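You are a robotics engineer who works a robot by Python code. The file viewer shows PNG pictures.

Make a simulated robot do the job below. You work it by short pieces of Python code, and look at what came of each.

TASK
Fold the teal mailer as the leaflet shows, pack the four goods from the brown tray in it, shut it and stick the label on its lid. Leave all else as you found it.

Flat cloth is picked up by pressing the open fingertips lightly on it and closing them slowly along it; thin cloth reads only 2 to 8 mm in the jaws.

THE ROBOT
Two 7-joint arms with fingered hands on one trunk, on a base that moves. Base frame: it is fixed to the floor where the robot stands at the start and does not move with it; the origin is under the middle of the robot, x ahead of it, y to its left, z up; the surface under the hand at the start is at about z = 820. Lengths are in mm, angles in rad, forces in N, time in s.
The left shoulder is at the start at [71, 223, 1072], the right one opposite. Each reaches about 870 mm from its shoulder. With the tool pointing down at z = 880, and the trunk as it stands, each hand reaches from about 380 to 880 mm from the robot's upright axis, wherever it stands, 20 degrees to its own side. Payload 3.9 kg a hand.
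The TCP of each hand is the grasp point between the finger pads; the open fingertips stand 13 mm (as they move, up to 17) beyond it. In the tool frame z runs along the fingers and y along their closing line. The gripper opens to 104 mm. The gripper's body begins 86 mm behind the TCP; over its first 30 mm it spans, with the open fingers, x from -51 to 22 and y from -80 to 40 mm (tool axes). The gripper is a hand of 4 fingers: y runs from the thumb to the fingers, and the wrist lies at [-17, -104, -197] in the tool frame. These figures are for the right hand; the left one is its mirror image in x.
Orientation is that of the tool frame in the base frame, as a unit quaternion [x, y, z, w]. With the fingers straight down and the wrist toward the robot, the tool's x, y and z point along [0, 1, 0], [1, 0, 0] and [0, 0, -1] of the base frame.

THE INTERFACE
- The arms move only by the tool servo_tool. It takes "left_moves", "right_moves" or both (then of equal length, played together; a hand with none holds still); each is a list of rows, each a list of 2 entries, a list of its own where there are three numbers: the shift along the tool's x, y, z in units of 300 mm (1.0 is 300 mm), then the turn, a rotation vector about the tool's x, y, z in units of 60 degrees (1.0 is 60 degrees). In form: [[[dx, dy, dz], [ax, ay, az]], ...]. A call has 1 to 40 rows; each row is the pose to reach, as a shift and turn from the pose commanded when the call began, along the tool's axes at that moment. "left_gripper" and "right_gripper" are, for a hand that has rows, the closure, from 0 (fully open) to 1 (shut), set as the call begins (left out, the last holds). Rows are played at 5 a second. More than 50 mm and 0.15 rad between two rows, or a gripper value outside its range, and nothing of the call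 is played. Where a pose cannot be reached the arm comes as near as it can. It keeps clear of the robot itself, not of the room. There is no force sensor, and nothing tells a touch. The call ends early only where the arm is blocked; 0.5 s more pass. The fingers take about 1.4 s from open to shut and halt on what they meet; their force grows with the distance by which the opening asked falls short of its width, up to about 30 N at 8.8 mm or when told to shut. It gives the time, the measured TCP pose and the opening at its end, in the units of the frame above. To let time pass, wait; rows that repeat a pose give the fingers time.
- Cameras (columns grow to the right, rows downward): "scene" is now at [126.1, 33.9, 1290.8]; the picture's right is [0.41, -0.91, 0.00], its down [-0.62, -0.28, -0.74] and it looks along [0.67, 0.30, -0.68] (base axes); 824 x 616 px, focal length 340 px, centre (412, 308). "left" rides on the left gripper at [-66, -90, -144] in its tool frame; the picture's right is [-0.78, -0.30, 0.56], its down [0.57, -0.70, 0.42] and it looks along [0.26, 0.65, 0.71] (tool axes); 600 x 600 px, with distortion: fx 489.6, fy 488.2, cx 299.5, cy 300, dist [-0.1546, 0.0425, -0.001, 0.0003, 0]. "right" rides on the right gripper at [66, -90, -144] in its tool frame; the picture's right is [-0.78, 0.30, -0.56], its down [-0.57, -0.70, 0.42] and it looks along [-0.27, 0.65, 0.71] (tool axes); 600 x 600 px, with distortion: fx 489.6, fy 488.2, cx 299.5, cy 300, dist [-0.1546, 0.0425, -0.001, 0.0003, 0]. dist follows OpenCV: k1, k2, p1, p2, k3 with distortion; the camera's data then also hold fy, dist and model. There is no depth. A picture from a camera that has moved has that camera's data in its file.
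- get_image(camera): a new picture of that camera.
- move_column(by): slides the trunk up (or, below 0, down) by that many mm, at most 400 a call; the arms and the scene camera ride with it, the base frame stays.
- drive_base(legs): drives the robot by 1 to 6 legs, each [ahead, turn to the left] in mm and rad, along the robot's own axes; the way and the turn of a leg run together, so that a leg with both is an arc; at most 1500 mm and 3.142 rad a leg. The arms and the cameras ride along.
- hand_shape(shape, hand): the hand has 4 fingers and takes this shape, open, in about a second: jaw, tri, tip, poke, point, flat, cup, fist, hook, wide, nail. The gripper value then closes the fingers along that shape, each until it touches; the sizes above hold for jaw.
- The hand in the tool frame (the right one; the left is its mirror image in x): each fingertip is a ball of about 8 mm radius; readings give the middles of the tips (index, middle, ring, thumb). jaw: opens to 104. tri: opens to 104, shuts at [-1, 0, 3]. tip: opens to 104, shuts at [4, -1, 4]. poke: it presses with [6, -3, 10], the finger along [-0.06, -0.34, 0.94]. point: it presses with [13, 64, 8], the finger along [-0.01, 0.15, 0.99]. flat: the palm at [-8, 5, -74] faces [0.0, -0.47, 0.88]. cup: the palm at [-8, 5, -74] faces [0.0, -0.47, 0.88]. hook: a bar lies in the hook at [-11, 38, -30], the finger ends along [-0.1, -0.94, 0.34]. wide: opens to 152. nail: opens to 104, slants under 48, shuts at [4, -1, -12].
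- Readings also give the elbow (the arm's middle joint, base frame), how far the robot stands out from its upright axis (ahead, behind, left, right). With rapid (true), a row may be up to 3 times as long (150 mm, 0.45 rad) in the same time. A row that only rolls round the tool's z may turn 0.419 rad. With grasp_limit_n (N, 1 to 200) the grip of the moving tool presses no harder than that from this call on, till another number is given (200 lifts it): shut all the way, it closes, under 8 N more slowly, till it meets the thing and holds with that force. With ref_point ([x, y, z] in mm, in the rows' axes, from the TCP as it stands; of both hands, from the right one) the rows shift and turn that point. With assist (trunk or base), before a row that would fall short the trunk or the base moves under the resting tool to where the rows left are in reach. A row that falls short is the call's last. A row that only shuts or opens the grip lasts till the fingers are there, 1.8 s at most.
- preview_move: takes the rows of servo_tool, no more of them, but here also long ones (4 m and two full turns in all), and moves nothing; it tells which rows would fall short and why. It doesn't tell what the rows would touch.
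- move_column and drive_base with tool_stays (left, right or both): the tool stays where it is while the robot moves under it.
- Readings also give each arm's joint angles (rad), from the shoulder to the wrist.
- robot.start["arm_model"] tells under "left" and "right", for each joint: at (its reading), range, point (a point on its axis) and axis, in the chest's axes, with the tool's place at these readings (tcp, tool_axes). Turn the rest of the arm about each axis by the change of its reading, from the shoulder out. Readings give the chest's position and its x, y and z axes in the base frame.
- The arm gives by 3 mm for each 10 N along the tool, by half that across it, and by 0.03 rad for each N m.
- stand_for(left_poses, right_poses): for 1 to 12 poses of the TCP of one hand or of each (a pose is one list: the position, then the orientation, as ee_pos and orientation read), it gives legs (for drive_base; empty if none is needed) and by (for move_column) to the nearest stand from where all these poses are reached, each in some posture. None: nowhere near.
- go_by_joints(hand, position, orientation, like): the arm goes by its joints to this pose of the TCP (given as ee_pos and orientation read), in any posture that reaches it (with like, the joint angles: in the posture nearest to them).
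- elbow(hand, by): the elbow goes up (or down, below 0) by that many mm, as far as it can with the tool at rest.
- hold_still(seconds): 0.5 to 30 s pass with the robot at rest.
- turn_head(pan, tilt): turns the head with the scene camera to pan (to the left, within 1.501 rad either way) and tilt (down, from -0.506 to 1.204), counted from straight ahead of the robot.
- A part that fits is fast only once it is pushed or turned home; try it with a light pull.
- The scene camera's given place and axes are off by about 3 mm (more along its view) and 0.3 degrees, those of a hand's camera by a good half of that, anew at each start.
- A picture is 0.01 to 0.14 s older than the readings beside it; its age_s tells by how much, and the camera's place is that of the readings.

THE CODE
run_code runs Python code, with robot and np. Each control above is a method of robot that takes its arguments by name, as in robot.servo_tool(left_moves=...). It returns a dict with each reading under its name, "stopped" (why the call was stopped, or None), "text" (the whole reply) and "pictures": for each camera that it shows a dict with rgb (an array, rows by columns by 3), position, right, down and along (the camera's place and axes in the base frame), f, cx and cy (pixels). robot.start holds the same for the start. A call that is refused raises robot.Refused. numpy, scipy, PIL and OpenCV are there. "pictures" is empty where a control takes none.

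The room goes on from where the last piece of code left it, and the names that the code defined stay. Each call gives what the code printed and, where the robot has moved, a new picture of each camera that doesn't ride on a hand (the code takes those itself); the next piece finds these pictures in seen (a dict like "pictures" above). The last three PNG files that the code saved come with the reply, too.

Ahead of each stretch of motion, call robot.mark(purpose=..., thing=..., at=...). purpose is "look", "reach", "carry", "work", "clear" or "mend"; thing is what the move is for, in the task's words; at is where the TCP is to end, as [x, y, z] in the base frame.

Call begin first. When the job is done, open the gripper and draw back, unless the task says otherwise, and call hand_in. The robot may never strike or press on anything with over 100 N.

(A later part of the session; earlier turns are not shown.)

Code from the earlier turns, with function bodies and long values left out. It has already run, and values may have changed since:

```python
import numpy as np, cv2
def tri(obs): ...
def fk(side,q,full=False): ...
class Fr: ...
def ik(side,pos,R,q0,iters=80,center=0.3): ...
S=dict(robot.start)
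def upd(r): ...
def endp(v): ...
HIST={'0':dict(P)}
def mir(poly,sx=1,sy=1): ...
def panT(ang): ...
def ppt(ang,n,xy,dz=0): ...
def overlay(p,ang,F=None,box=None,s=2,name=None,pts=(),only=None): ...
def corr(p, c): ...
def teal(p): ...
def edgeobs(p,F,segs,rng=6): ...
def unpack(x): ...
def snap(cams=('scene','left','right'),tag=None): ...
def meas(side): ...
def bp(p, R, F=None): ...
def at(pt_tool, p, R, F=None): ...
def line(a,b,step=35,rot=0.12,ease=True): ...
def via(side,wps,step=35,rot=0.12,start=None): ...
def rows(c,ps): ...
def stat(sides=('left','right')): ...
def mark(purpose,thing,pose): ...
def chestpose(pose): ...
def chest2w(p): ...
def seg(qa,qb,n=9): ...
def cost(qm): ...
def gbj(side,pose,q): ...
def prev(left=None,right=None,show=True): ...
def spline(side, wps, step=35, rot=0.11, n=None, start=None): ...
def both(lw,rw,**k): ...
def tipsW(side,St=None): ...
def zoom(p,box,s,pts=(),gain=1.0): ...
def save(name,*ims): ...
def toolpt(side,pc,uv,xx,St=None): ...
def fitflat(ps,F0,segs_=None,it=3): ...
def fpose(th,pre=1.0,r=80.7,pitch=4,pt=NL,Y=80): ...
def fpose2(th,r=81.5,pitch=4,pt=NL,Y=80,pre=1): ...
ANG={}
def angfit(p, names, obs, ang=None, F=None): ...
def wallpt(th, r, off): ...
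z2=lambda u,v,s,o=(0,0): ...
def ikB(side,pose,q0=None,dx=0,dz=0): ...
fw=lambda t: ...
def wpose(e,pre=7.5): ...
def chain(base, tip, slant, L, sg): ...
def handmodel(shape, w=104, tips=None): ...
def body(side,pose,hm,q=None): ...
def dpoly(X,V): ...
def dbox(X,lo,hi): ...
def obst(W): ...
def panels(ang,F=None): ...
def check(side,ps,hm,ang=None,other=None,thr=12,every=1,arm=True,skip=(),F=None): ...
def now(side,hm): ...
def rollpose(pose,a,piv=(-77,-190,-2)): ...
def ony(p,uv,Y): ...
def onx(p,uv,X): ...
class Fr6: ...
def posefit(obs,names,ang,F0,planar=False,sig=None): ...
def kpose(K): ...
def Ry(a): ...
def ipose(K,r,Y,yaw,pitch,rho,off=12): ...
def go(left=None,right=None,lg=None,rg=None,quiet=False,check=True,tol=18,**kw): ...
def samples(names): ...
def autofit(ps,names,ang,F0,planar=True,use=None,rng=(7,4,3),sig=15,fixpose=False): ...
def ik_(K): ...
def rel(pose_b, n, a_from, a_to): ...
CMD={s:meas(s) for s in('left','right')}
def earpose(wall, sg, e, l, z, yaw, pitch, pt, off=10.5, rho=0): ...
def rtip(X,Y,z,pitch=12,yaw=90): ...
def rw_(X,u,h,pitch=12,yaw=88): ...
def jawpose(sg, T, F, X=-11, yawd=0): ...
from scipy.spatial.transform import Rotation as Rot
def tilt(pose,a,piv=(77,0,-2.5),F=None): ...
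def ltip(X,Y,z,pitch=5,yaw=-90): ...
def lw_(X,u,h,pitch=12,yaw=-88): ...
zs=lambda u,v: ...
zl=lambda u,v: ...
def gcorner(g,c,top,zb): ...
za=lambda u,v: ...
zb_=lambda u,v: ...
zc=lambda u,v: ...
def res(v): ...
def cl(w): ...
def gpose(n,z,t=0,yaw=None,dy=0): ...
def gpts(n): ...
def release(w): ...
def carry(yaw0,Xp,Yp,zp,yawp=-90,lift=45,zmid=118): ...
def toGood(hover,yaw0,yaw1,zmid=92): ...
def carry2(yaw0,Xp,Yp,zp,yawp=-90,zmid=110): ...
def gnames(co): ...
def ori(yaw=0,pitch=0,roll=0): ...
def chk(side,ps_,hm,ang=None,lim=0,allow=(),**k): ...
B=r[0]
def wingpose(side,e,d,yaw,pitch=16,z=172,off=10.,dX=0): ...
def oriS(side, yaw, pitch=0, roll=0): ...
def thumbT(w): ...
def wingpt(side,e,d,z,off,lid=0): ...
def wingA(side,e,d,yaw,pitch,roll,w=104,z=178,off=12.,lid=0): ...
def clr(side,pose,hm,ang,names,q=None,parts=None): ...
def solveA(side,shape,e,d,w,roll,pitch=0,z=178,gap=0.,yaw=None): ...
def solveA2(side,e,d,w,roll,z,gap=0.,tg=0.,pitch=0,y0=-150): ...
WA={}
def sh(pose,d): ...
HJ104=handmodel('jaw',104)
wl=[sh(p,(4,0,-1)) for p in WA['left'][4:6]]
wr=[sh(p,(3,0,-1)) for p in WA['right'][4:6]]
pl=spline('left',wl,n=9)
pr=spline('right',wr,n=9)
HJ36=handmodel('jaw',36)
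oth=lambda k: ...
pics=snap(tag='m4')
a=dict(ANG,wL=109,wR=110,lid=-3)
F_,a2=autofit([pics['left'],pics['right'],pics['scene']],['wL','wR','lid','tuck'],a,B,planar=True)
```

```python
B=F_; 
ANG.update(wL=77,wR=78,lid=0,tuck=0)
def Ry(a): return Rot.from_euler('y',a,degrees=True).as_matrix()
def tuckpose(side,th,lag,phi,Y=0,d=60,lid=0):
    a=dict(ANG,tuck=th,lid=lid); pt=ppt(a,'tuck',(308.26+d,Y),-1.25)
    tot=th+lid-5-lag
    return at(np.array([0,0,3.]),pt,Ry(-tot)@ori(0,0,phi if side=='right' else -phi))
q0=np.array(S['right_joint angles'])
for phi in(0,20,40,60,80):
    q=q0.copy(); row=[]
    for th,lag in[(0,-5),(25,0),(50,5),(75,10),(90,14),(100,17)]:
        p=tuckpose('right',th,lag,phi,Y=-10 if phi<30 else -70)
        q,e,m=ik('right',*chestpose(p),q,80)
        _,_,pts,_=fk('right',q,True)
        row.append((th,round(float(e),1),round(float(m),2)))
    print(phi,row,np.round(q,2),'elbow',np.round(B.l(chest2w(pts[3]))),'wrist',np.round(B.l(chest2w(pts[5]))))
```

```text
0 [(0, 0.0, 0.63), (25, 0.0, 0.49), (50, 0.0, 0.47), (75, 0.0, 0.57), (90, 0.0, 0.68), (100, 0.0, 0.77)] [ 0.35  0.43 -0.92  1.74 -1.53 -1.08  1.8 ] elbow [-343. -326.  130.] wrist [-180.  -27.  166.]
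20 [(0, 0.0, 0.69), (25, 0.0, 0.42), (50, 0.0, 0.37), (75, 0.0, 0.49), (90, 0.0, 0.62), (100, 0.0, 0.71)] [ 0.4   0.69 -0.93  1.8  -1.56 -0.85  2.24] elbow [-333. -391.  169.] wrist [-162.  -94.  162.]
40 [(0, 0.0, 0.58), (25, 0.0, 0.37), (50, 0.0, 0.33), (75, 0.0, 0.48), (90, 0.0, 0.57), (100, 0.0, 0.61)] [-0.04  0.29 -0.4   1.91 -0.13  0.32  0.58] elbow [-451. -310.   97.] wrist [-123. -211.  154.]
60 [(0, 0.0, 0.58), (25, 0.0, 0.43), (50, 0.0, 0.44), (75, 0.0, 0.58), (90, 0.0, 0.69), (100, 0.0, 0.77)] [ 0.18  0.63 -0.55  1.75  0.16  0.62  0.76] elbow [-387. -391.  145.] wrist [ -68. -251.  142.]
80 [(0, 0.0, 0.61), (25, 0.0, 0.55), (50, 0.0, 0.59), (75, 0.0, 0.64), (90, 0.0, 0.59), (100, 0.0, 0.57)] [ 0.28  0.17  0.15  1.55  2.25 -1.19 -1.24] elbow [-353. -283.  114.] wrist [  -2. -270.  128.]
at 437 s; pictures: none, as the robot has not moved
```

```python
HINGE=ppt(ANG,'lid',(158.35,0)); print(HINGE)
def rotl(pose,a):  # turn a pose with the lid by a degrees (forward positive)
    Rw=B.R@Ry(-a)@B.R.T; c=B.w(HINGE); return (c+Rw@(pose[0]-c),Rw@pose[1])
def cornerA(side,e,d,h,yaw,pitch,roll,w,lid=0,lag=0,off=11.5):
    sg=1 if side=='left' else -1; n='wL' if side=='left' else 'wR'
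    a=dict(ANG,lid=lid); a[n]=e
    pt=ppt(a,n,(158.35+h,sg*(109.7+d)),-off)
    return at(thumbT(w),pt,Ry(-(lid-lag))@oriS(side,yaw,pitch,roll))
A3=dict(ANG,wL=102,wR=102,tuck=64)
for yaw,pitch,roll in[(-45,10,0),(-45,25,0),(-55,25,0),(-55,35,0),(-45,35,-10),(-35,25,-15),(-60,40,0)]:
    for w in(50,65,80):
        hm=handmodel('jaw',w); p=cornerA('left',102,48,104,yaw,pitch,roll,w)
        print(yaw,pitch,roll,w,clr('left',p,hm,A3,['lid','tuck','wL'],parts=('i','m','r')),clr('left',p,hm,A3,['tuck','wL','lid'],parts=('t','palm','fl','cam','brk')))
```

```text
[84.03687496  0.         81.09854509]
-45 10 0 50 {'lid': (-10.4, 'm1'), 'tuck': (-11.0, 'i0'), 'wL': (15.7, 'r1')} {'tuck': (3.1, 't0'), 'wL': (-0.0, 't2'), 'lid': (39.5, 'palm')}
-45 10 0 65 {'lid': (-7.4, 'i2'), 'tuck': (-7.4, 'i1'), 'wL': (29.0, 'r1')} {'tuck': (-1.7, 't0'), 'wL': (-0.0, 't2'), 'lid': (40.3, 't2')}
-45 10 0 80 {'lid': (-9.0, 'i1'), 'tuck': (-9.3, 'i1'), 'wL': (42.3, 'r1')} {'tuck': (-7.2, 't0'), 'wL': (-1.1, 't1'), 'lid': (40.3, 't2')}
-45 25 0 50 {'lid': (-7.5, 'm2'), 'tuck': (-10.2, 'i1'), 'wL': (8.9, 'r1')} {'tuck': (11.0, 'palm'), 'wL': (-0.0, 't2'), 'lid': (40.3, 't2')}
-45 25 0 65 {'lid': (-5.3, 'm1'), 'tuck': (-7.8, 'i1'), 'wL': (22.3, 'r1')} {'tuck': (14.2, 'palm'), 'wL': (-0.0, 't2'), 'lid': (40.3, 't2')}
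-45 25 0 80 {'lid': (-8.7, 'i2'), 'tuck': (-6.6, 'i2'), 'wL': (35.9, 'r1')} {'tuck': (10.7, 't0'), 'wL': (-0.0, 't2'), 'lid': (40.3, 't2')}
-55 25 0 50 {'lid': (-6.9, 'r1'), 'tuck': (-10.9, 'm1'), 'wL': (16.6, 'r1')} {'tuck': (10.6, 'palm'), 'wL': (-0.0, 't2'), 'lid': (40.3, 't2')}
-55 25 0 65 {'lid': (-7.7, 'm2'), 'tuck': (-10.4, 'm1'), 'wL': (29.5, 'r1')} {'tuck': (14.0, 'palm'), 'wL': (-0.0, 't2'), 'lid': (40.3, 't2')}
-55 25 0 80 {'lid': (-3.6, 'm2'), 'tuck': (-10.7, 'i1'), 'wL': (42.8, 'r1')} {'tuck': (12.3, 't0'), 'wL': (-0.0, 't2'), 'lid': (40.3, 't2')}
-55 35 0 50 {'lid': (-6.2, 'r2'), 'tuck': (-10.2, 'i1'), 'wL': (15.2, 'r1')} {'tuck': (13.2, 'palm'), 'wL': (-0.0, 't2'), 'lid': (40.3, 't2')}
-55 35 0 65 {'lid': (-1.8, 'm2'), 'tuck': (-9.2, 'i1'), 'wL': (27.6, 'r1')} {'tuck': (16.3, 'palm'), 'wL': (-0.0, 't2'), 'lid': (40.3, 't2')}
-55 35 0 80 {'lid': (3.4, 'm2'), 'tuck': (-7.3, 'i2'), 'wL': (40.8, 'r1')} {'tuck': (19.4, 'palm'), 'wL': (-0.0, 't2'), 'lid': (40.3, 't2')}
-45 35 -10 50 {'lid': (-3.2, 'm2'), 'tuck': (-10.1, 'm1'), 'wL': (7.1, 'r1')} {'tuck': (17.9, 'palm'), 'wL': (-0.0, 't2'), 'lid': (40.3, 't2')}
-45 35 -10 65 {'lid': (-6.0, 'm2'), 'tuck': (-6.6, 'i2'), 'wL': (20.5, 'r1')} {'tuck': (21.2, 'palm'), 'wL': (-0.0, 't2'), 'lid': (40.3, 't2')}
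-45 35 -10 80 {'lid': (6.2, 'm2'), 'tuck': (-0.3, 'i2'), 'wL': (34.1, 'r1')} {'tuck': (24.2, 'palm'), 'wL': (-0.0, 't2'), 'lid': (40.3, 't2')}
-35 25 -15 50 {'lid': (-10.7, 'm1'), 'tuck': (-6.6, 'm1'), 'wL': (4.8, 'r1')} {'tuck': (20.8, 'palm'), 'wL': (-0.0, 't2'), 'lid': (40.3, 't2')}
-35 25 -15 65 {'lid': (-8.6, 'i2'), 'tuck': (-6.7, 'i1'), 'wL': (17.8, 'r1')} {'tuck': (23.7, 't0'), 'wL': (-0.0, 't2'), 'lid': (40.3, 't2')}
-35 25 -15 80 {'lid': (1.7, 'i2'), 'tuck': (2.2, 'i2'), 'wL': (31.4, 'r1')} {'tuck': (18.6, 't0'), 'wL': (-0.0, 't2'), 'lid': (40.3, 't2')}
-60 40 0 50 {'lid': (-5.7, 'r2'), 'tuck': (-9.9, 'i1'), 'wL': (18.4, 'r1')} {'tuck': (16.8, 'palm'), 'wL': (-0.0, 't2'), 'lid': (40.3, 't2')}
-60 40 0 65 {'lid': (4.6, 'r2'), 'tuck': (-9.5, 'i1'), 'wL': (30.6, 'r1')} {'tuck': (18.7, 'palm'), 'wL': (-0.0, 't2'), 'lid': (40.3, 't2')}
-60 40 0 80 {'lid': (11.5, 'm2'), 'tuck': (-6.1, 'i2'), 'wL': (43.5, 'r1')} {'tuck': (21.8, 'palm'), 'wL': (-0.0, 't2'), 'lid': (40.3, 't2')}
at 437 s; pictures: none, as the robot has not moved
```

```python
q0=np.array(S['left_joint angles'])
for yaw,pitch,roll in[(-25,0,-45),(-25,0,-60),(-15,0,-60),(-30,0,-75),(-20,10,-45),(-20,-10,-60)]:
    for w in(50,60,70):
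        hm=handmodel('jaw',w); p=cornerA('left',102,48,98,yaw,pitch,roll,w)
        q=q0.copy(); ms=[]
        for a_ in(0,30,60):
            q,e,m=ik('left',*chestpose(rotl(p,a_)),q,60); ms.append((round(float(e)),round(float(m),2)))
        N,W,Rr=body('left',p,hm); tp=B.l(np.array([p[0]+p[1]@np.array([x,w/2+8,3]) for x in(-9,11,32)]))
        print(yaw,pitch,roll,w,clr('left',p,hm,A3,['lid','tuck','wL'],parts=('i','m','r')),clr('left',p,hm,A3,['tuck','wL','lid'],parts=('t','palm','fl','cam','brk')),ms,np.round(tp).tolist())
```

```text
-25 0 -45 50 {'lid': (-3.0, 'i2'), 'tuck': (12.3, 'i0'), 'wL': (11.5, 'm1')} {'tuck': (27.4, 'palm'), 'wL': (-0.0, 't2'), 'lid': (24.7, 'palm')} [(0, 0.89), (0, 0.46), (0, 0.4)] [[101.0, 76.0, 189.0], [107.0, 89.0, 175.0], [113.0, 103.0, 160.0]]
-25 0 -45 60 {'lid': (5.9, 'i2'), 'tuck': (17.9, 'i0'), 'wL': (20.5, 'm1')} {'tuck': (28.7, 'palm'), 'wL': (-0.0, 't2'), 'lid': (26.2, 'palm')} [(0, 0.91), (0, 0.47), (0, 0.39)] [[110.0, 72.0, 189.0], [116.0, 85.0, 175.0], [122.0, 98.0, 160.0]]
-25 0 -45 70 {'lid': (14.8, 'i2'), 'tuck': (23.4, 'i0'), 'wL': (26.4, 'i0')} {'tuck': (30.5, 'palm'), 'wL': (-0.0, 't2'), 'lid': (28.2, 'palm')} [(0, 0.93), (0, 0.48), (0, 0.39)] [[119.0, 68.0, 189.0], [125.0, 81.0, 175.0], [132.0, 94.0, 160.0]]
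-25 0 -60 50 {'lid': (-2.3, 'i2'), 'tuck': (20.6, 'i0'), 'wL': (11.8, 'm1')} {'tuck': (38.1, 'palm'), 'wL': (-0.0, 't2'), 'lid': (34.2, 'palm')} [(0, 0.92), (0, 0.67), (0, 0.6)] [[102.0, 78.0, 190.0], [106.0, 87.0, 173.0], [111.0, 96.0, 155.0]]
-25 0 -60 60 {'lid': (6.5, 'i2'), 'tuck': (25.6, 'i1'), 'wL': (20.9, 'm1')} {'tuck': (39.2, 'palm'), 'wL': (-0.0, 't2'), 'lid': (33.7, 't1')} [(0, 0.93), (0, 0.68), (0, 0.6)] [[111.0, 74.0, 190.0], [115.0, 83.0, 173.0], [120.0, 92.0, 155.0]]
-25 0 -60 70 {'lid': (15.4, 'i2'), 'tuck': (30.5, 'i0'), 'wL': (30.0, 'm1')} {'tuck': (40.6, 'palm'), 'wL': (-0.0, 't2'), 'lid': (32.4, 't1')} [(0, 0.93), (0, 0.69), (0, 0.59)] [[120.0, 69.0, 190.0], [124.0, 78.0, 173.0], [129.0, 88.0, 155.0]]
-15 0 -60 50 {'lid': (2.5, 'i2'), 'tuck': (22.2, 'i1'), 'wL': (7.9, 'i1')} {'tuck': (47.0, 'palm'), 'wL': (-0.0, 't2'), 'lid': (38.4, 't2')} [(0, 0.85), (0, 0.58), (0, 0.62)] [[107.0, 88.0, 190.0], [109.0, 98.0, 173.0], [112.0, 108.0, 155.0]]
-15 0 -60 60 {'lid': (12.1, 'i2'), 'tuck': (27.0, 'i1'), 'wL': (16.8, 'i1')} {'tuck': (47.7, 'palm'), 'wL': (-0.0, 't2'), 'lid': (37.3, 't1')} [(0, 0.88), (0, 0.59), (0, 0.61)] [[116.0, 86.0, 190.0], [119.0, 96.0, 173.0], [122.0, 106.0, 155.0]]
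-15 0 -60 70 {'lid': (21.2, 'i1'), 'tuck': (32.6, 'i1'), 'wL': (25.9, 'i1')} {'tuck': (47.7, 't1'), 'wL': (-0.0, 't2'), 'lid': (36.0, 't1')} [(0, 0.9), (0, 0.6), (0, 0.61)] [[126.0, 83.0, 190.0], [129.0, 93.0, 173.0], [131.0, 103.0, 155.0]]
-30 0 -75 50 {'lid': (-4.5, 'i2'), 'tuck': (26.1, 'i1'), 'wL': (15.2, 'm1')} {'tuck': (47.1, 'palm'), 'wL': (-0.0, 't2'), 'lid': (32.6, 't1')} [(0, 0.71), (0, 0.79), (0, 0.8)] [[100.0, 75.0, 191.0], [102.0, 79.0, 172.0], [105.0, 84.0, 152.0]]
-30 0 -75 60 {'lid': (4.0, 'i2'), 'tuck': (28.5, 'i1'), 'wL': (24.0, 'm1')} {'tuck': (48.1, 'palm'), 'wL': (-0.0, 't2'), 'lid': (31.3, 't1')} [(0, 0.71), (0, 0.79), (0, 0.81)] [[108.0, 70.0, 191.0], [111.0, 74.0, 172.0], [114.0, 79.0, 152.0]]
-30 0 -75 70 {'lid': (12.6, 'i2'), 'tuck': (32.1, 'i1'), 'wL': (32.9, 'm1')} {'tuck': (49.4, 'palm'), 'wL': (-0.0, 't2'), 'lid': (30.0, 't1')} [(0, 0.71), (0, 0.79), (0, 0.82)] [[117.0, 65.0, 191.0], [120.0, 69.0, 172.0], [122.0, 74.0, 152.0]]
-20 10 -45 50 {'lid': (-3.6, 'i1'), 'tuck': (4.8, 'i1'), 'wL': (7.0, 'i1')} {'tuck': (35.2, 'palm'), 'wL': (-0.0, 't2'), 'lid': (32.9, 'palm')} [(0, 0.74), (0, 0.43), (0, 0.49)] [[102.0, 82.0, 200.0], [109.0, 95.0, 186.0], [117.0, 108.0, 172.0]]
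-20 10 -45 60 {'lid': (4.5, 'i1'), 'tuck': (10.2, 'i1'), 'wL': (14.5, 'i1')} {'tuck': (35.8, 'palm'), 'wL': (-0.0, 't2'), 'lid': (33.3, 'palm')} [(0, 0.76), (0, 0.43), (0, 0.48)] [[111.0, 79.0, 202.0], [118.0, 91.0, 188.0], [126.0, 104.0, 173.0]]
-20 10 -45 70 {'lid': (12.6, 'i1'), 'tuck': (16.5, 'i1'), 'wL': (22.2, 'i1')} {'tuck': (36.7, 'palm'), 'wL': (-0.0, 't2'), 'lid': (34.1, 'palm')} [(0, 0.78), (0, 0.44), (0, 0.47)] [[121.0, 75.0, 204.0], [128.0, 88.0, 190.0], [135.0, 101.0, 175.0]]
-20 -10 -60 50 {'lid': (1.6, 'i2'), 'tuck': (32.7, 'i0'), 'wL': (9.0, 'r2')} {'tuck': (44.4, 'palm'), 'wL': (-0.0, 't2'), 'lid': (34.7, 't1')} [(0, 0.94), (0, 0.61), (0, 0.55)] [[105.0, 83.0, 179.0], [105.0, 93.0, 162.0], [106.0, 104.0, 144.0]]
-20 -10 -60 60 {'lid': (11.0, 'i2'), 'tuck': (37.1, 'i0'), 'wL': (18.6, 'm1')} {'tuck': (45.6, 't1'), 'wL': (-0.0, 't2'), 'lid': (33.4, 't1')} [(0, 0.95), (0, 0.63), (0, 0.55)] [[114.0, 80.0, 177.0], [115.0, 90.0, 160.0], [115.0, 101.0, 142.0]]
-20 -10 -60 70 {'lid': (20.3, 'i2'), 'tuck': (41.6, 'i0'), 'wL': (27.7, 'm1')} {'tuck': (44.3, 't1'), 'wL': (-0.0, 't2'), 'lid': (32.1, 't1')} [(0, 0.96), (0, 0.64), (0, 0.55)] [[123.0, 76.0, 175.0], [124.0, 87.0, 158.0], [125.0, 98.0, 140.0]]
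at 437 s; pictures: none, as the robot has not moved
```

```python
HJ60=handmodel('jaw',60)
CL=cornerA('left',103,48,98,-30,0,-60,60); print(B.l(CL[0]),clr('left',CL,HJ60,A3,['lid','tuck','wL']))
waitL=sh(CL,(2,50,0))
wl=[bp((42,102,205),oriS('left',-72,0,8)),bp((38,135,245),oriS('left',-62,0,-8)),bp((55,195,232),oriS('left',-42,0,-38)),sh(CL,(2,68,8)),waitL]
P0=tuckpose('right',0,-8,10,Y=-8,d=58)
wr=[bp((43,-104,205),oriS('right',-72,0,8)),bp((32,-105,262),oriS('right',-55,0,4)),bp((45,-55,328),oriS('right',-24,2,-4)),sh(P0,(-6,0,42)),P0]
pl=spline('left',wl); pr=spline('right',wr); n=max(len(pl),len(pr))
pl=spline('left',wl,n=n); pr=spline('right',wr,n=n)
oth=lambda k: body('right',pr[min(k,len(pr)-1)],HJ60)
ak=lambda k: dict(ANG,wL=max(77,110-12*k),wR=max(78,110-12*k),lid=-2 if k<2 else 0)
check('left',pl,HJ60,ang=ak,other=oth,thr=30)
check('right',pr,HJ60,ang=ak,thr=30)
for k in range(n): print(k,clr('left',pl[k],HJ60,ak(k),['lid','tuck','wL']),clr('right',pr[k],HJ60,ak(k),['lid','tuck','wR']))
prev(pl,pr)
```

```text
[ 78.06356091  92.12437689 184.02618264] {'lid': (3.0, 'i2'), 'tuck': (24.3, 'i1'), 'wL': (-0.8, 't2')}
left jm 0.58 {'lid': (4, 'r2', 0), 'tuck': (-3, 'r0', 4), 'wL': (7, 'i2', 15)}
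right jm 0.46 {'lid': (3, 'r2', 0), 'tuck': (5, 'r0', 2), 'wR': (20, 'r1', 1)}
0 {'lid': (4.0, 'r2'), 'tuck': (7.7, 'r1'), 'wL': (26.0, 'i1')} {'lid': (2.6, 'r2'), 'tuck': (6.7, 'r0'), 'wR': (24.2, 'i1')}
1 {'lid': (7.7, 'r2'), 'tuck': (9.5, 'r0'), 'wL': (17.4, 'r2')} {'lid': (6.7, 'r2'), 'tuck': (9.4, 'r0'), 'wR': (20.1, 'r1')}
2 {'lid': (4.4, 'r2'), 'tuck': (1.6, 'r0'), 'wL': (9.0, 'r2')} {'lid': (5.7, 'r2'), 'tuck': (5.3, 'r0'), 'wR': (20.6, 'r2')}
3 {'lid': (6.5, 'r2'), 'tuck': (-0.9, 'r0'), 'wL': (9.2, 'r2')} {'lid': (16.2, 'r2'), 'tuck': (7.4, 'r0'), 'wR': (28.4, 'r2')}
4 {'lid': (9.2, 'r2'), 'tuck': (-2.9, 'r0'), 'wL': (11.1, 'r2')} {'lid': (30.2, 'r2'), 'tuck': (7.3, 'r0'), 'wR': (39.7, 'r2')}
5 {'lid': (16.7, 'r2'), 'tuck': (10.5, 'r0'), 'wL': (13.6, 'm2')} {'lid': (44.6, 'r2'), 'tuck': (9.3, 'r1'), 'wR': (53.4, 'r2')}
6 {'lid': (29.2, 'm2'), 'tuck': (20.9, 'm0'), 'wL': (18.2, 'm2')} {'lid': (59.7, 'r2'), 'tuck': (10.2, 'r2'), 'wR': (69.2, 'r2')}
7 {'lid': (38.1, 'm2'), 'tuck': (33.7, 'i0'), 'wL': (26.2, 'i2')} {'lid': (72.4, 'm2'), 'tuck': (9.7, 'r2'), 'wR': (84.3, 'r2')}
8 {'lid': (44.7, 'i2'), 'tuck': (44.0, 'i0'), 'wL': (33.3, 'i2')} {'lid': (81.8, 'm2'), 'tuck': (13.5, 'r2'), 'wR': (96.3, 'r2')}
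9 {'lid': (47.8, 'i2'), 'tuck': (51.6, 'i2'), 'wL': (39.2, 'i2')} {'lid': (86.1, 'm2'), 'tuck': (15.7, 'r2'), 'wR': (102.8, 'r2')}
10 {'lid': (47.1, 'i2'), 'tuck': (51.3, 'i2'), 'wL': (40.7, 'i2')} {'lid': (87.2, 'm2'), 'tuck': (14.7, 'r2'), 'wR': (107.6, 'r2')}
11 {'lid': (42.3, 'i2'), 'tuck': (46.7, 'i2'), 'wL': (38.0, 'i2')} {'lid': (89.2, 'm2'), 'tuck': (14.3, 'm2'), 'wR': (114.3, 'r2')}
12 {'lid': (35.5, 'i2'), 'tuck': (41.1, 'i2'), 'wL': (33.4, 'i2')} {'lid': (92.7, 'm2'), 'tuck': (21.3, 'm2'), 'wR': (120.8, 'r2')}
13 {'lid': (28.2, 'i2'), 'tuck': (36.9, 'i2'), 'wL': (27.2, 'i2')} {'lid': (95.8, 'm2'), 'tuck': (28.4, 'm2'), 'wR': (124.0, 'r2')}
14 {'lid': (20.7, 'i2'), 'tuck': (35.1, 'i2'), 'wL': (20.0, 'i2')} {'lid': (85.1, 't2'), 'tuck': (27.0, 'm2'), 'wR': (116.4, 'r2')}
15 {'lid': (6.6, 'i2'), 'tuck': (31.9, 'i1'), 'wL': (7.0, 'i2')} {'lid': (55.8, 't2'), 'tuck': (24.0, 'i1'), 'wR': (95.9, 'r2')}
every row is in reach
at 437 s; pictures: scene
```

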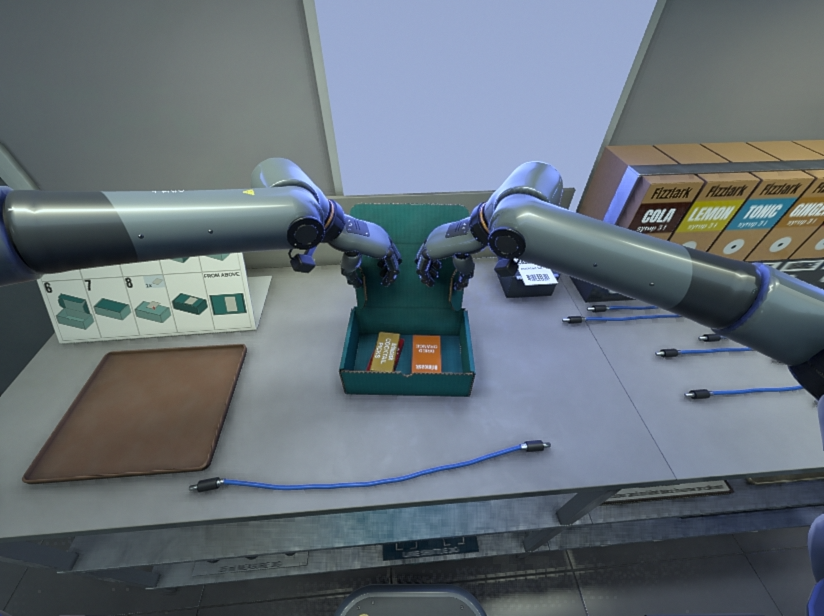

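```python
waitL=sh(CL,(10,55,0))
wl=[bp((37,98,208),oriS('left',-72,0,11)),bp((24,132,250),oriS('left',-66,0,2)),bp((48,195,238),oriS('left',-45,0,-32)),sh(CL,(6,72,10)),waitL]
wr=[bp((39,-102,207),oriS('right',-72,0,10)),bp((26,-103,264),oriS('right',-55,0,5)),bp((42,-55,332),oriS('right',-24,2,-4)),sh(P0,(-6,0,44)),P0]
pl=spline('left',wl); pr=spline('right',wr); n=max(len(pl),len(pr))
pl=spline('left',wl,n=n); pr=spline('right',wr,n=n)
oth=lambda k: body('right',pr[min(k,len(pr)-1)],HJ60)
chk('left',pl,HJ60,ang=ak,other=oth,thr=30,lim=3)
chk('right',pr,HJ60,ang=ak,thr=30,lim=2)
mark('reach','tuck flap of the mailer',pr[-1])
go(pl,pr,lg=cl(60),rg=cl(60))
pics=snap(tag='m5')
F_,a2=autofit([pics['left'],pics['right'],pics['scene']],['wL','wR','lid','tuck'],ANG,B,planar=True)
save('a.png',overlay(pics['scene'],a2,F_,(230,190,610,460),3))
save('b.png',overlay(pics['left'],a2,F_,(0,0,600,600),1.2),overlay(pics['right'],a2,F_,(0,0,600,600),1.2))
```

```text
left jm 0.53 {'lid': (7, 'r2', 0), 'tuck': (12, 'r1', 0), 'wL': (16, 'i2', 15)} rows 16
right jm 0.43 {'lid': (6, 'r2', 0), 'tuck': (10, 'r1', 0), 'wR': (22, 'r2', 1)} rows 16
l tcp [ 87.  147.4 186.8] err [-1.1  0.3  2.7] rot [ 0.1  0.1 -0.1] w 60.2 q [ 1.04  1.   -0.94  1.16  2.5  -1.12 -0.14]
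   tips [[-9.8, 37.0, 3.8], [11.7, 36.9, 5.0], [33.0, 37.8, -0.1], [0.3, -38.6, 2.8]] 
   inB [[114.9, 121.8, 193.2], [119.6, 130.3, 174.0], [127.9, 142.9, 158.1], [52.4, 164.8, 185.2]]
r tcp [102.6 -10.  290.9] err [-0.6 -1.5 -0.2] rot [ 0.1 -0.2  0.2] w 58.2 q [ 1.35  0.82 -1.06  1.81  0.94 -1.36  1.34]
   tips [[10.0, 36.9, 4.6], [-11.7, 37.9, 4.3], [-32.9, 38.2, 0.1], [-1.1, -38.1, 2.4]] 
   inB [[139.6, 0.8, 290.2], [140.9, -20.6, 286.7], [141.2, -42.2, 287.1], [64.7, -10.8, 286.2]]
pose [-0.1  1.   0.2] {'wL': (78.3, 49), 'wR': (79.0, 60), 'lid': (-1.7, 24), 'tuck': (1.3, 105)} n [193, 29, 289] med 0.41
at 441 s; pictures: scene, a.png, b.png
```

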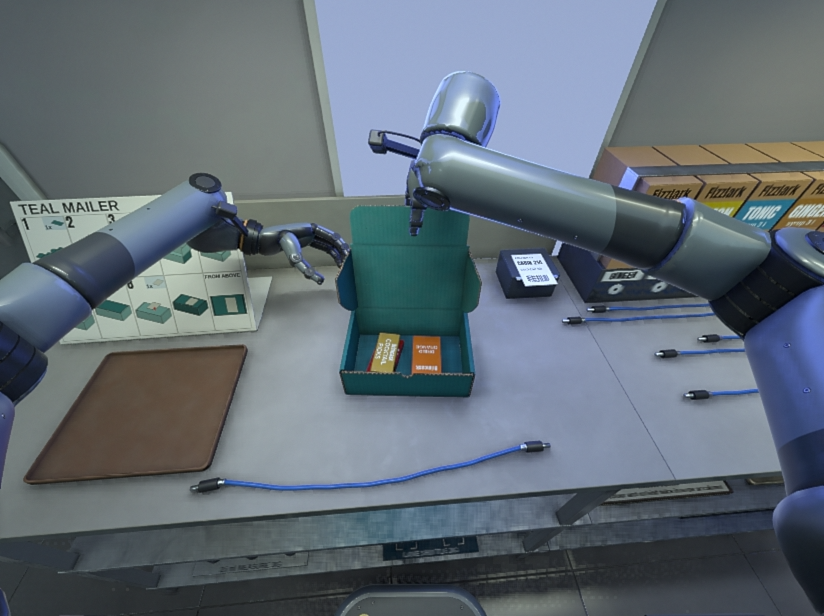

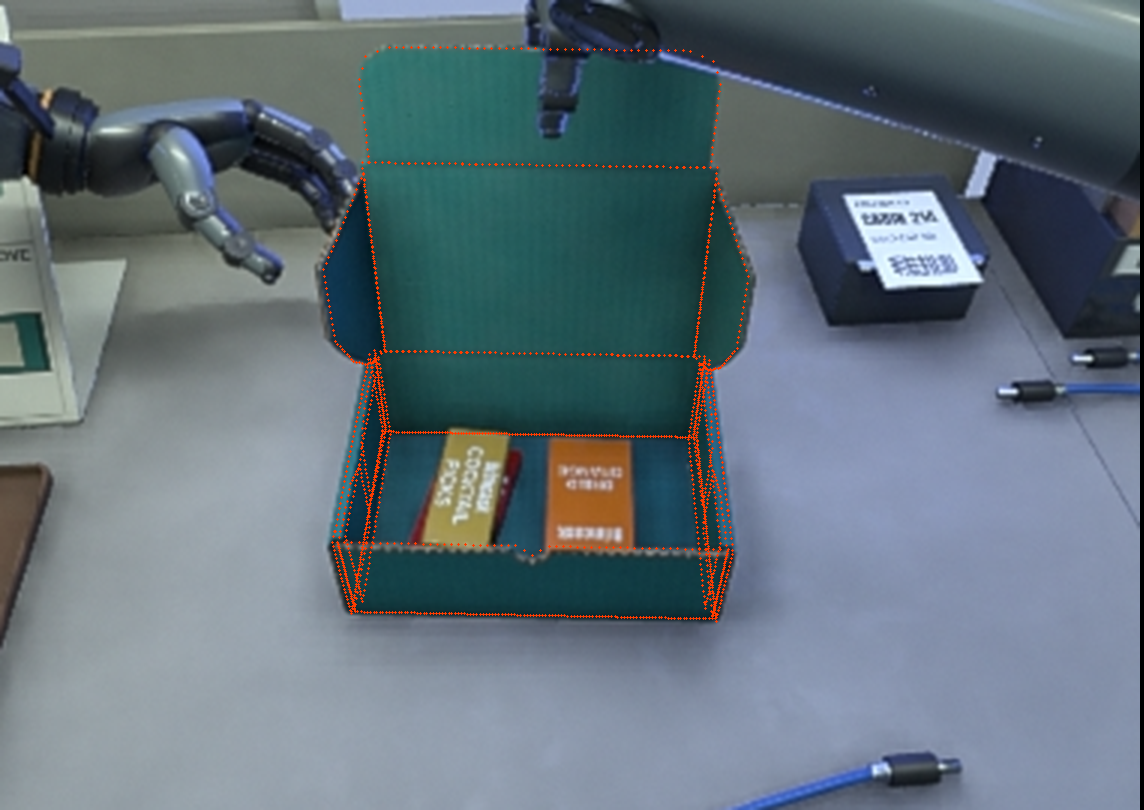

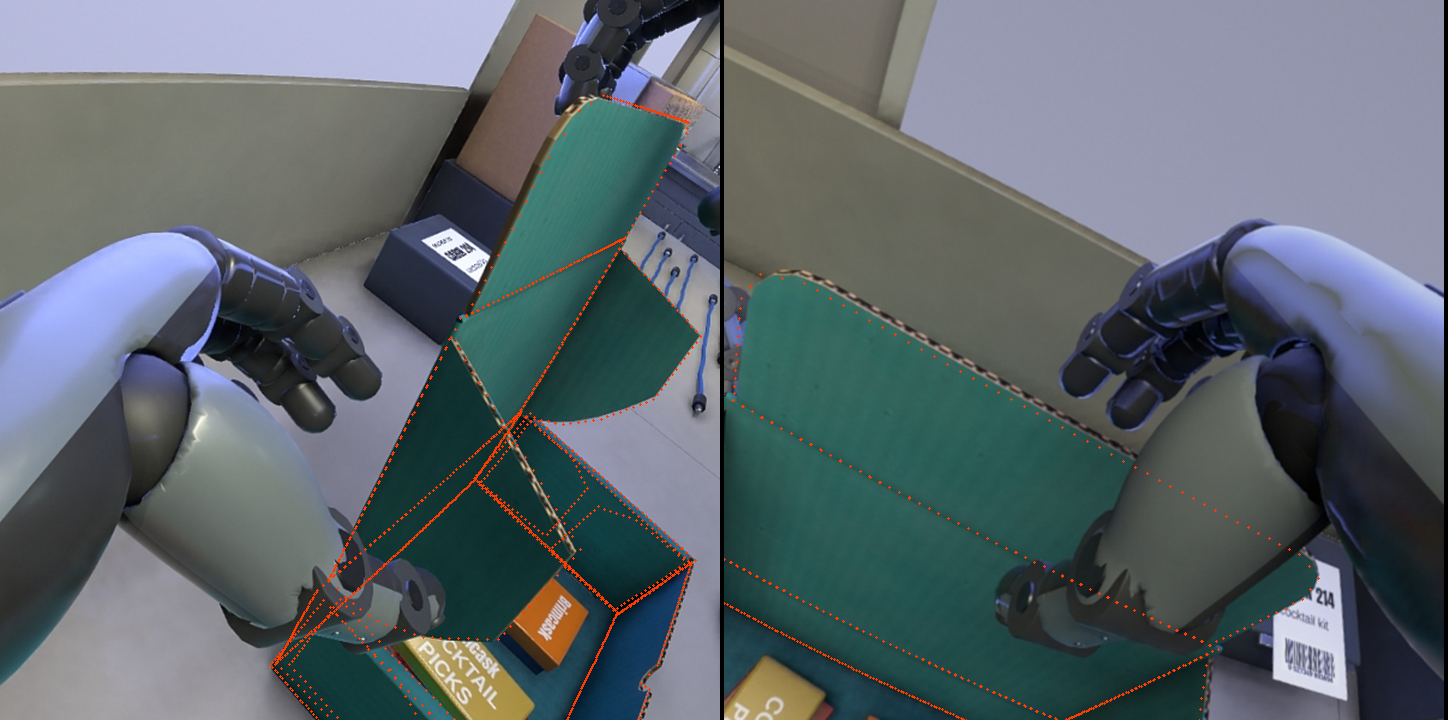

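```python
B=F_; ANG.update(wL=77,wR=78,lid=-1,tuck=0)
HJ3=handmodel('jaw',3)
def tpath(ths): 
    return [tuckpose('right',t,np.interp(t,[0,30,60,100],[-8,-3,4,13]),10,Y=-8,d=58,lid=-1) for t in ths]
th1=[4,10,17,25,33,41,49,55]; th2=[61,68,75,82,88,93,97]
p1=tpath(th1); p2=tpath(th2); TH=th1+th2
oth=now('left',HJ60)
chk('right',p1+p2,HJ3,ang=lambda k:dict(ANG,tuck=TH[min(k,len(TH)-1)]),other=oth,thr=60,allow=('tuck',))
print(prev(None,p1+p2))
mark('work','fold the tuck flap',p1[-1])
go(right=[CMD['right']],rg=1,grasp_limit_n=12)
go(right=p1)
pics=snap(tag='m6')
a=dict(ANG,tuck=55)
save('a.png',overlay(pics['scene'],a,B,(230,190,610,460),3))
save('b.png',overlay(pics['left'],a,B,(0,0,600,600),1.2),overlay(pics['right'],a,B,(0,0,600,600),1.2))
```

```text
right jm 0.38 {'F': (16, 'wrist', 14), 'lid': (46, 'm2', 14), 'tuck': (-1, 't2', 14), 'eFR': (27, 'wrist', 14), 'sR': (26, 'wrist', 14), 'pR': (25, 'wrist', 14), 'iR': (25, 'wrist', 14)} rows 15
every row is in reach
True
r tcp [104.  -11.4 291.5] err [ 0.6 -1.4  0.4] rot [ 0.1 -0.2  0.3] w 0.3 q [ 1.35  0.82 -1.06  1.81  0.94 -1.36  1.34]
   tips [[7.1, 3.6, 4.3], [-10.6, 3.5, 4.3], [-30.5, 3.1, 1.1], [0.7, -12.7, 3.7]] 
   inB [[107.7, -3.6, 288.7], [107.8, -21.0, 285.6], [107.5, -41.2, 285.2], [91.5, -10.0, 287.2]]
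r tcp [ 50.4  -9.5 280.3] err [-4.3 -1.   9. ] rot [ 0.3 -0.6  0.2] w 0.3 q [ 1.09  0.92 -1.33  2.16 -0.25 -1.32  1.81]
   tips [[7.1, 3.6, 4.3], [-10.6, 3.5, 4.3], [-30.7, 4.4, 0.9], [-0.3, -10.3, 2.9]] 
   inB [[55.0, -1.8, 280.9], [57.2, -19.2, 278.6], [58.0, -39.6, 279.1], [45.4, -9.3, 270.8]]
at 446 s; pictures: scene, a.png, b.png
```

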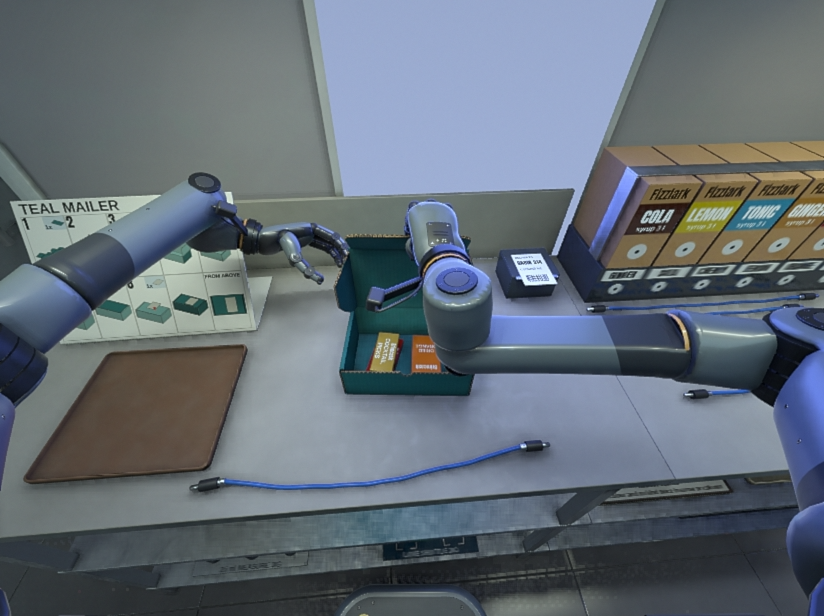

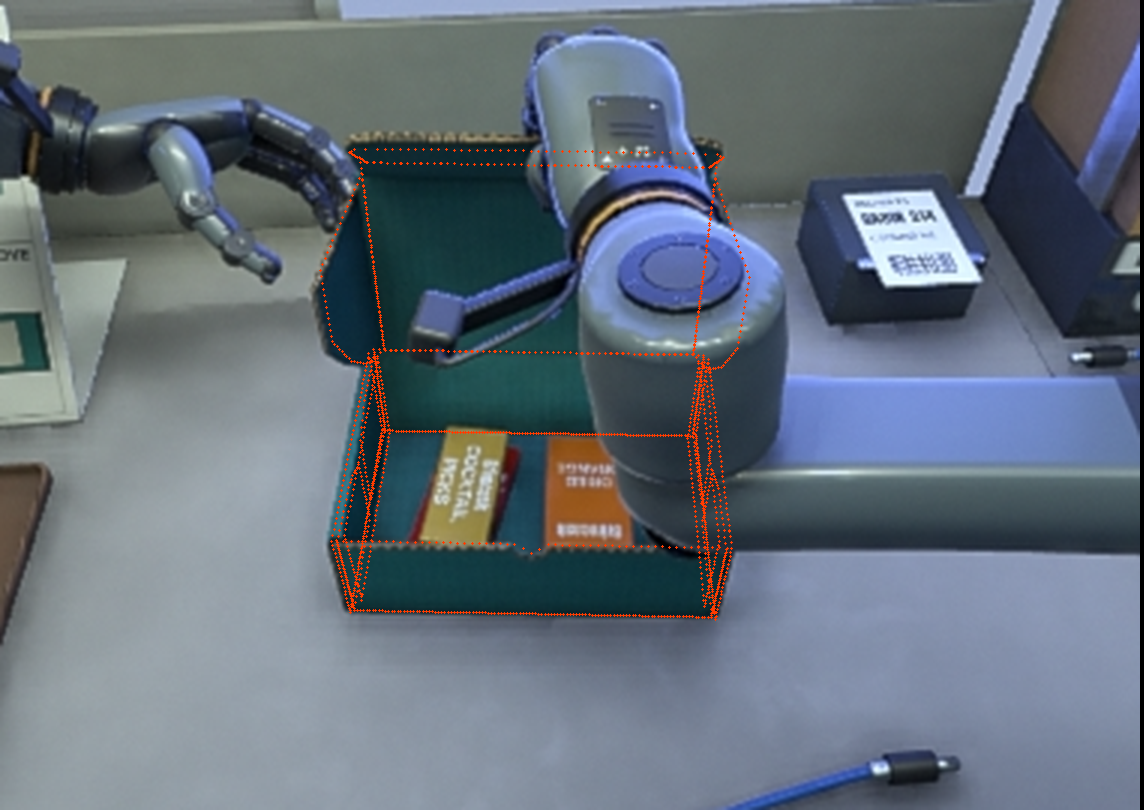

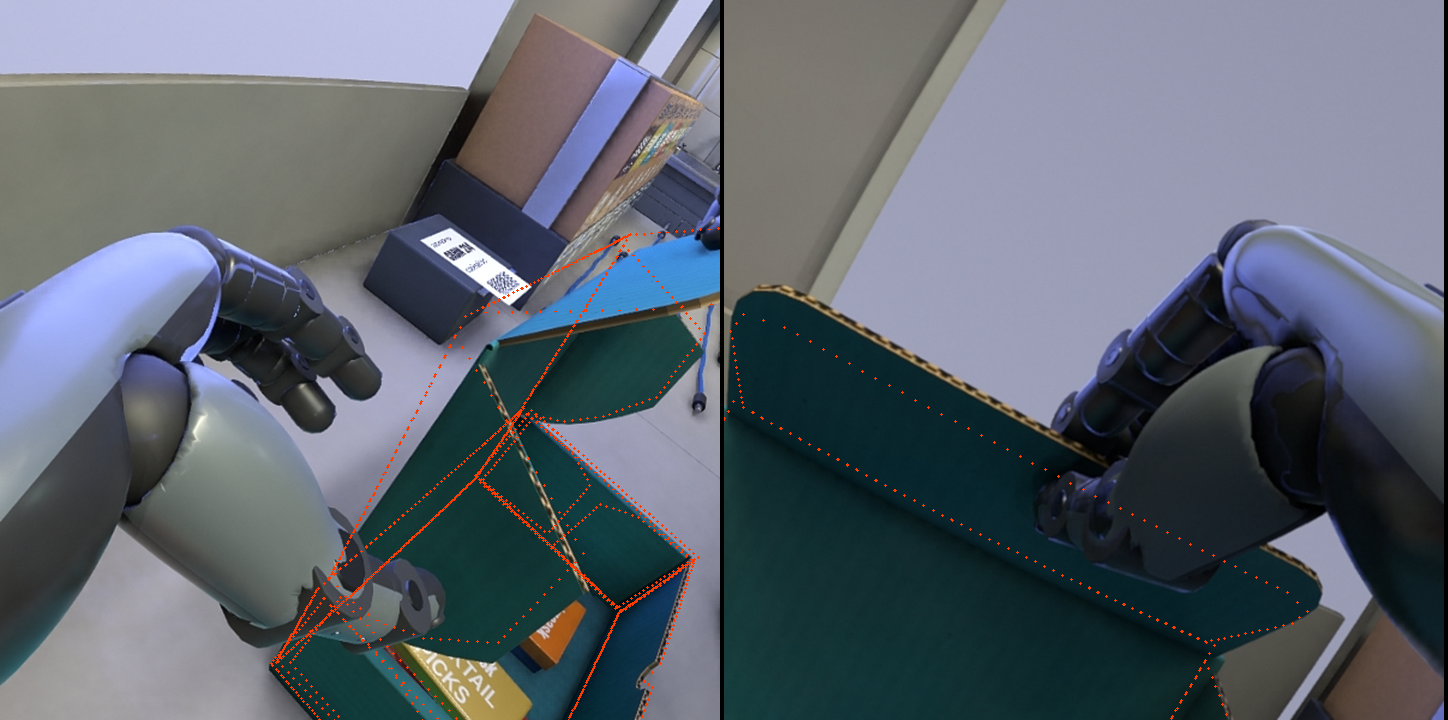

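```python
p=pics['right']; Rm=meas('right')[1]
print('tcp from cam',B.l(np.array(p['position'])-Rm@np.array([66,-90,-144.])),'cmd',B.l(CMD['right'][0]))
p=HIST['m5']['right']; print('m5',B.l(np.array(p['position'])-P0[1]@np.array([66,-90,-144.])),B.l(P0[0]))
pics=snap(tag='m6b')
p=pics['right']; print('tcp from cam now',B.l(np.array(p['position'])-Rm@np.array([66,-90,-144.])))
F_,a2=autofit([pics['left'],pics['right'],pics['scene']],['wL','wR','lid','tuck'],dict(ANG,lid=4,tuck=38),B,planar=True)
save('a.png',overlay(pics['scene'],a2,F_,(230,190,610,460),3))
save('b.png',overlay(pics['left'],a2,F_,(0,0,600,600),1.2),overlay(pics['right'],a2,F_,(0,0,600,600),1.2))
save('c.png',zoom(pics['left'],(200,250,600,600),2.5,gain=1.8))
print(S['text'][:1500])
```

```text
tcp from cam [ 52.85222319  -8.8609213  279.84928822] cmd [ 54.62509406  -8.52094453 271.22930272]
m5 [104.2439668  -10.89663804 290.76230457] [103.34287387  -9.9225771  291.05881442]
tcp from cam now [ 52.85222319  -8.8609213  279.84928822]
pose [0.8 1.8 0.1] {'wL': (79.1, 50), 'wR': (75.1, 20), 'lid': (4.1, 51), 'tuck': (42.9, 76)} n [211, 21, 221] med 0.39
clock: 0.0
left_ee_pos: [444.5, 412.9, 1000.9]
left_orientation: [0.707, 0.707, 0.0, 0.001]
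left_grip_width: 103.8
left_shape: jaw
left_fingertips: [[-11.8, 58.7, 2.8], [11.5, 59.6, 3.5], [34.8, 60.4, 0.1], [0.3, -60.5, 1.2]]
left_joint angles: [0.049, 1.03, 0.579, 2.314, 1.173, -1.801, 0.401]
left_elbow: [105.9, 478.5, 940.6]
right_ee_pos: [505.9, 14.8, 988.7]
right_orientation: [0.707, 0.707, 0.0, 0.0]
right_grip_width: 103.6
right_shape: jaw
right_fingertips: [[11.7, 59.0, 4.1], [-10.9, 59.7, 4.4], [-34.7, 58.9, 0.4], [-0.5, -60.3, 0.7]]
right_joint angles: [1.546, 0.852, -1.025, 1.855, -1.988, 1.627, -1.871]
right_elbow: [348.1, -337.1, 1139.6]
trunk travel left (down, up): [-525.0, 415.0]
robot x, y, heading: [-2.6, 1.4, 0.003]
stands out: [582.0, 235.0, 555.0, 403.0]
chest position: [0.3, -0.6, 1072.4]
chest axes: [[1.0, 0.0, -0.0002], [0.0, 1.0, -0.0001], [0.0002, 0.0001, 1.0]]
head pan, tilt: [0.419, 0.744]
at 446 s; pictures: a.png, b.png, c.png
```

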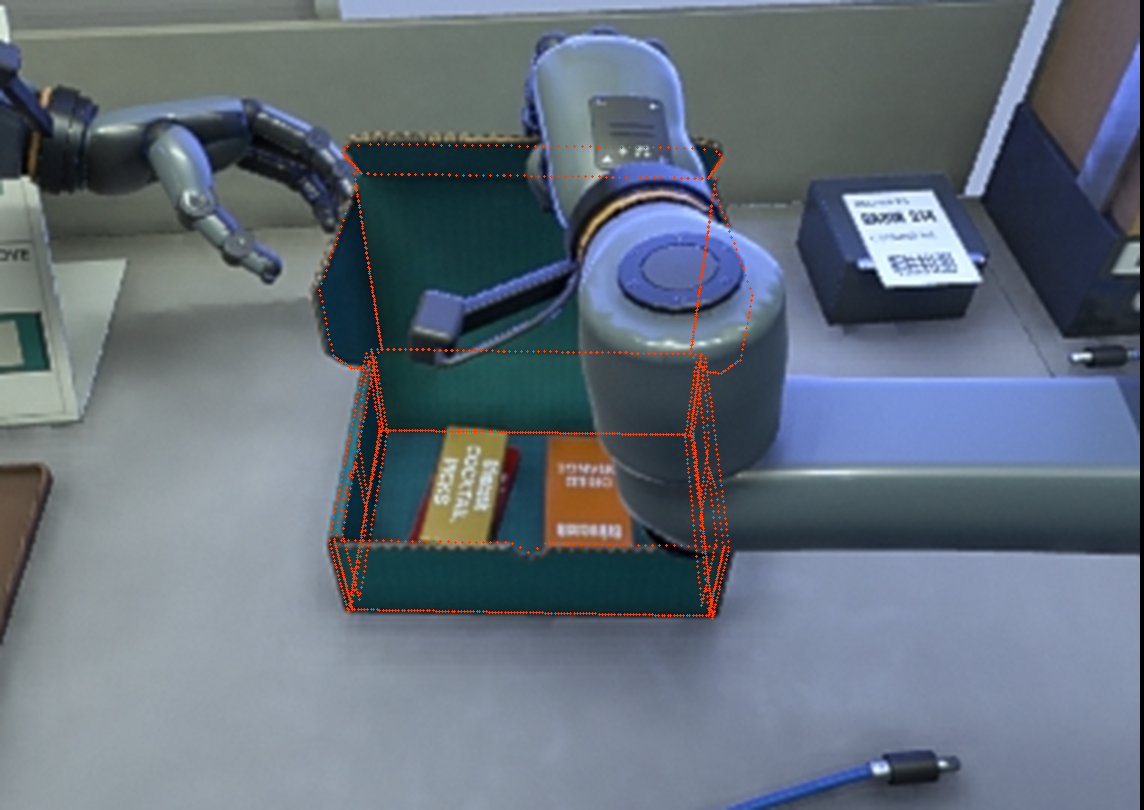

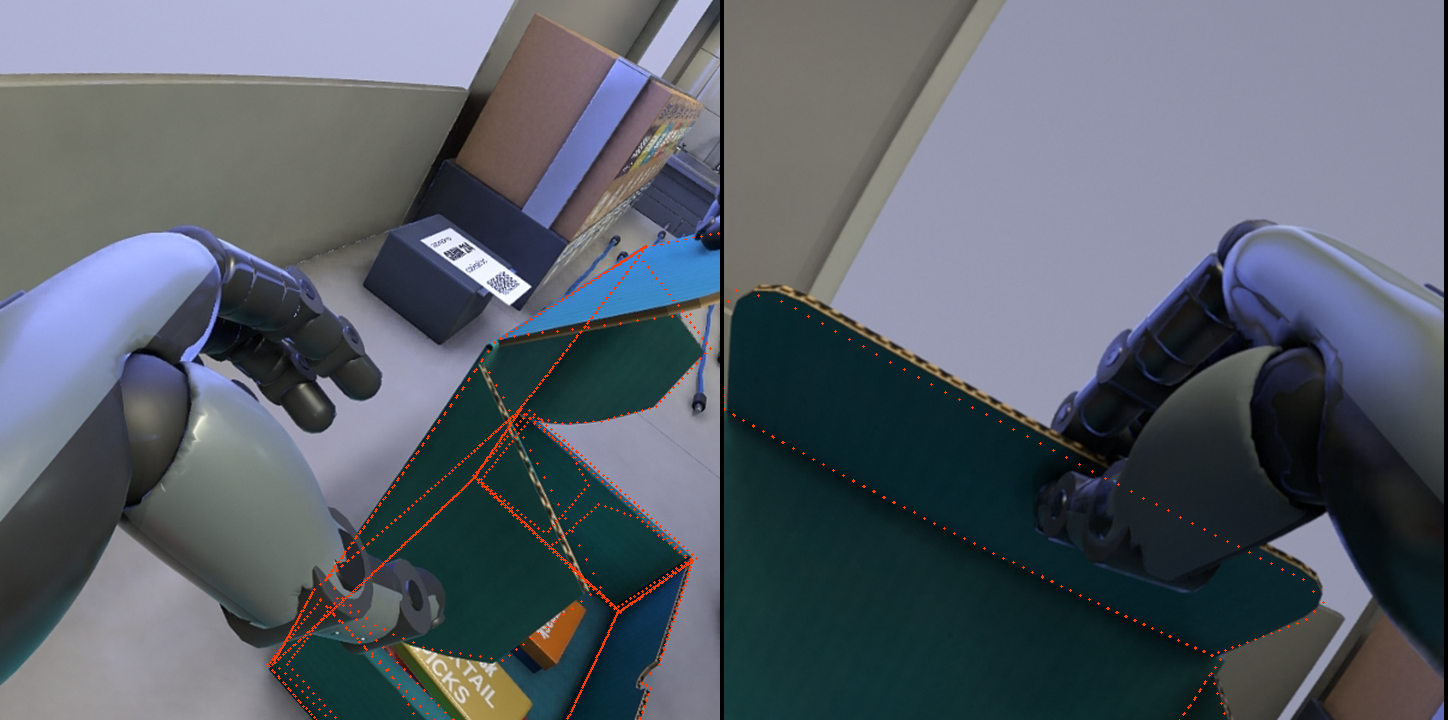

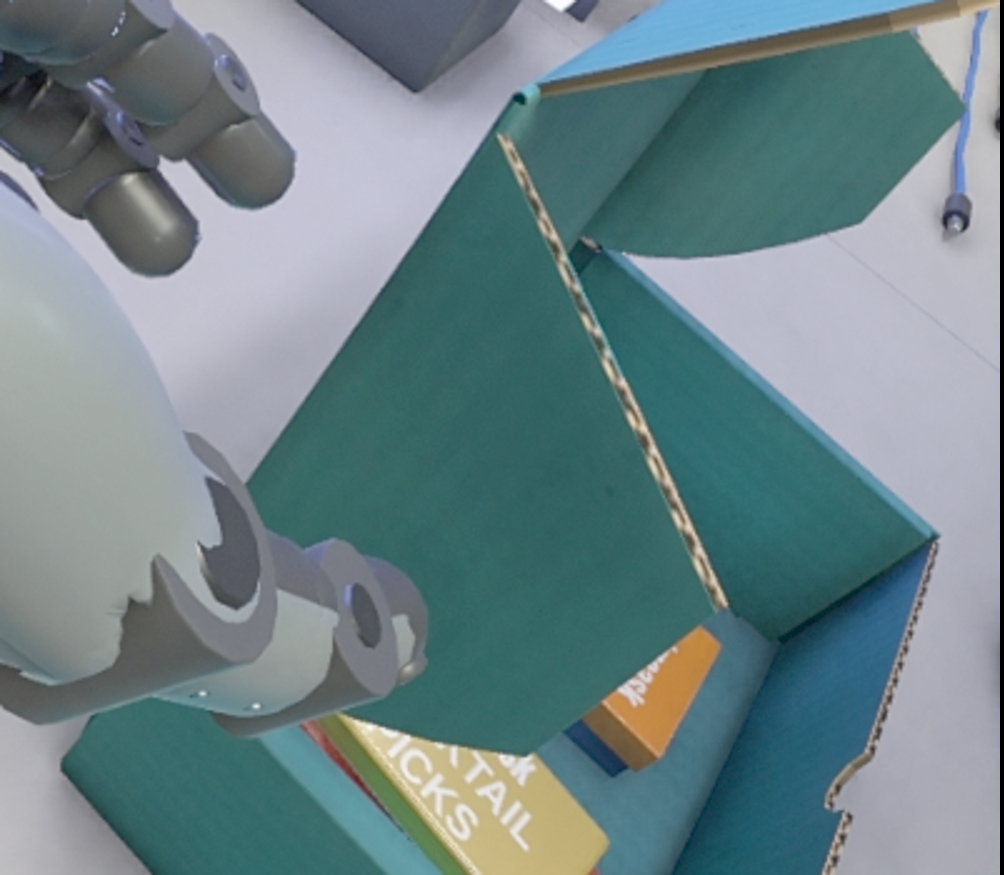

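```python
def tpath(ths): 
    return [tuckpose('right',t,np.interp(t,[0,30,55,75,100],[-8,-3,2.8,10,19]),10,Y=-8,d=58,lid=-1) for t in ths]
p2=tpath([60,66,72,77])
go(right=p2); stat(('left',))
pics=snap(tag='m7')
F_,a2=autofit([pics['left'],pics['right'],pics['scene']],['wL','wR','lid','tuck'],dict(ANG,lid=1,tuck=68),B,planar=True)
save('a.png',overlay(pics['scene'],a2,F_,(230,190,610,460),3))
save('b.png',overlay(pics['left'],a2,F_,(0,0,600,600),1.2),overlay(pics['right'],a2,F_,(0,0,600,600),1.2))
```

```text
r tcp [ 40.9  -9.9 257.1] err [-1.8 -1.4  5.3] rot [ 0.1 -0.6  0.3] w 0.3 q [ 1.01  0.88 -1.46  2.06 -0.67 -1.36  1.96]
   tips [[6.8, 2.5, 4.3], [-10.6, 3.5, 4.3], [-30.7, 4.4, 0.9], [-0.2, -11.1, 3.3]] 
   inB [[44.8, -2.4, 257.8], [48.0, -19.6, 257.2], [48.6, -39.9, 257.8], [38.4, -9.5, 245.8]]
l tcp [ 87.2 145.8 186.9] err [-1.5 -0.   2.8] rot [ 0.2  0.1 -0.1] w 60.2 q [ 1.03  1.   -0.92  1.16  2.49 -1.12 -0.14]
   tips [[-9.8, 37.0, 3.8], [11.7, 36.9, 5.0], [33.0, 37.8, -0.1], [0.3, -38.6, 2.8]] 
   inB [[115.0, 120.0, 193.3], [119.8, 128.5, 174.1], [128.2, 141.1, 158.3], [52.7, 163.3, 185.3]]
pose [0.9 0.8 0.2] {'wL': (78.5, 49), 'wR': (79.2, 43), 'lid': (1.3, 51), 'tuck': (70.1, 69)} n [220, 18, 200] med 0.39
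at 447 s; pictures: scene, a.png, b.png
```

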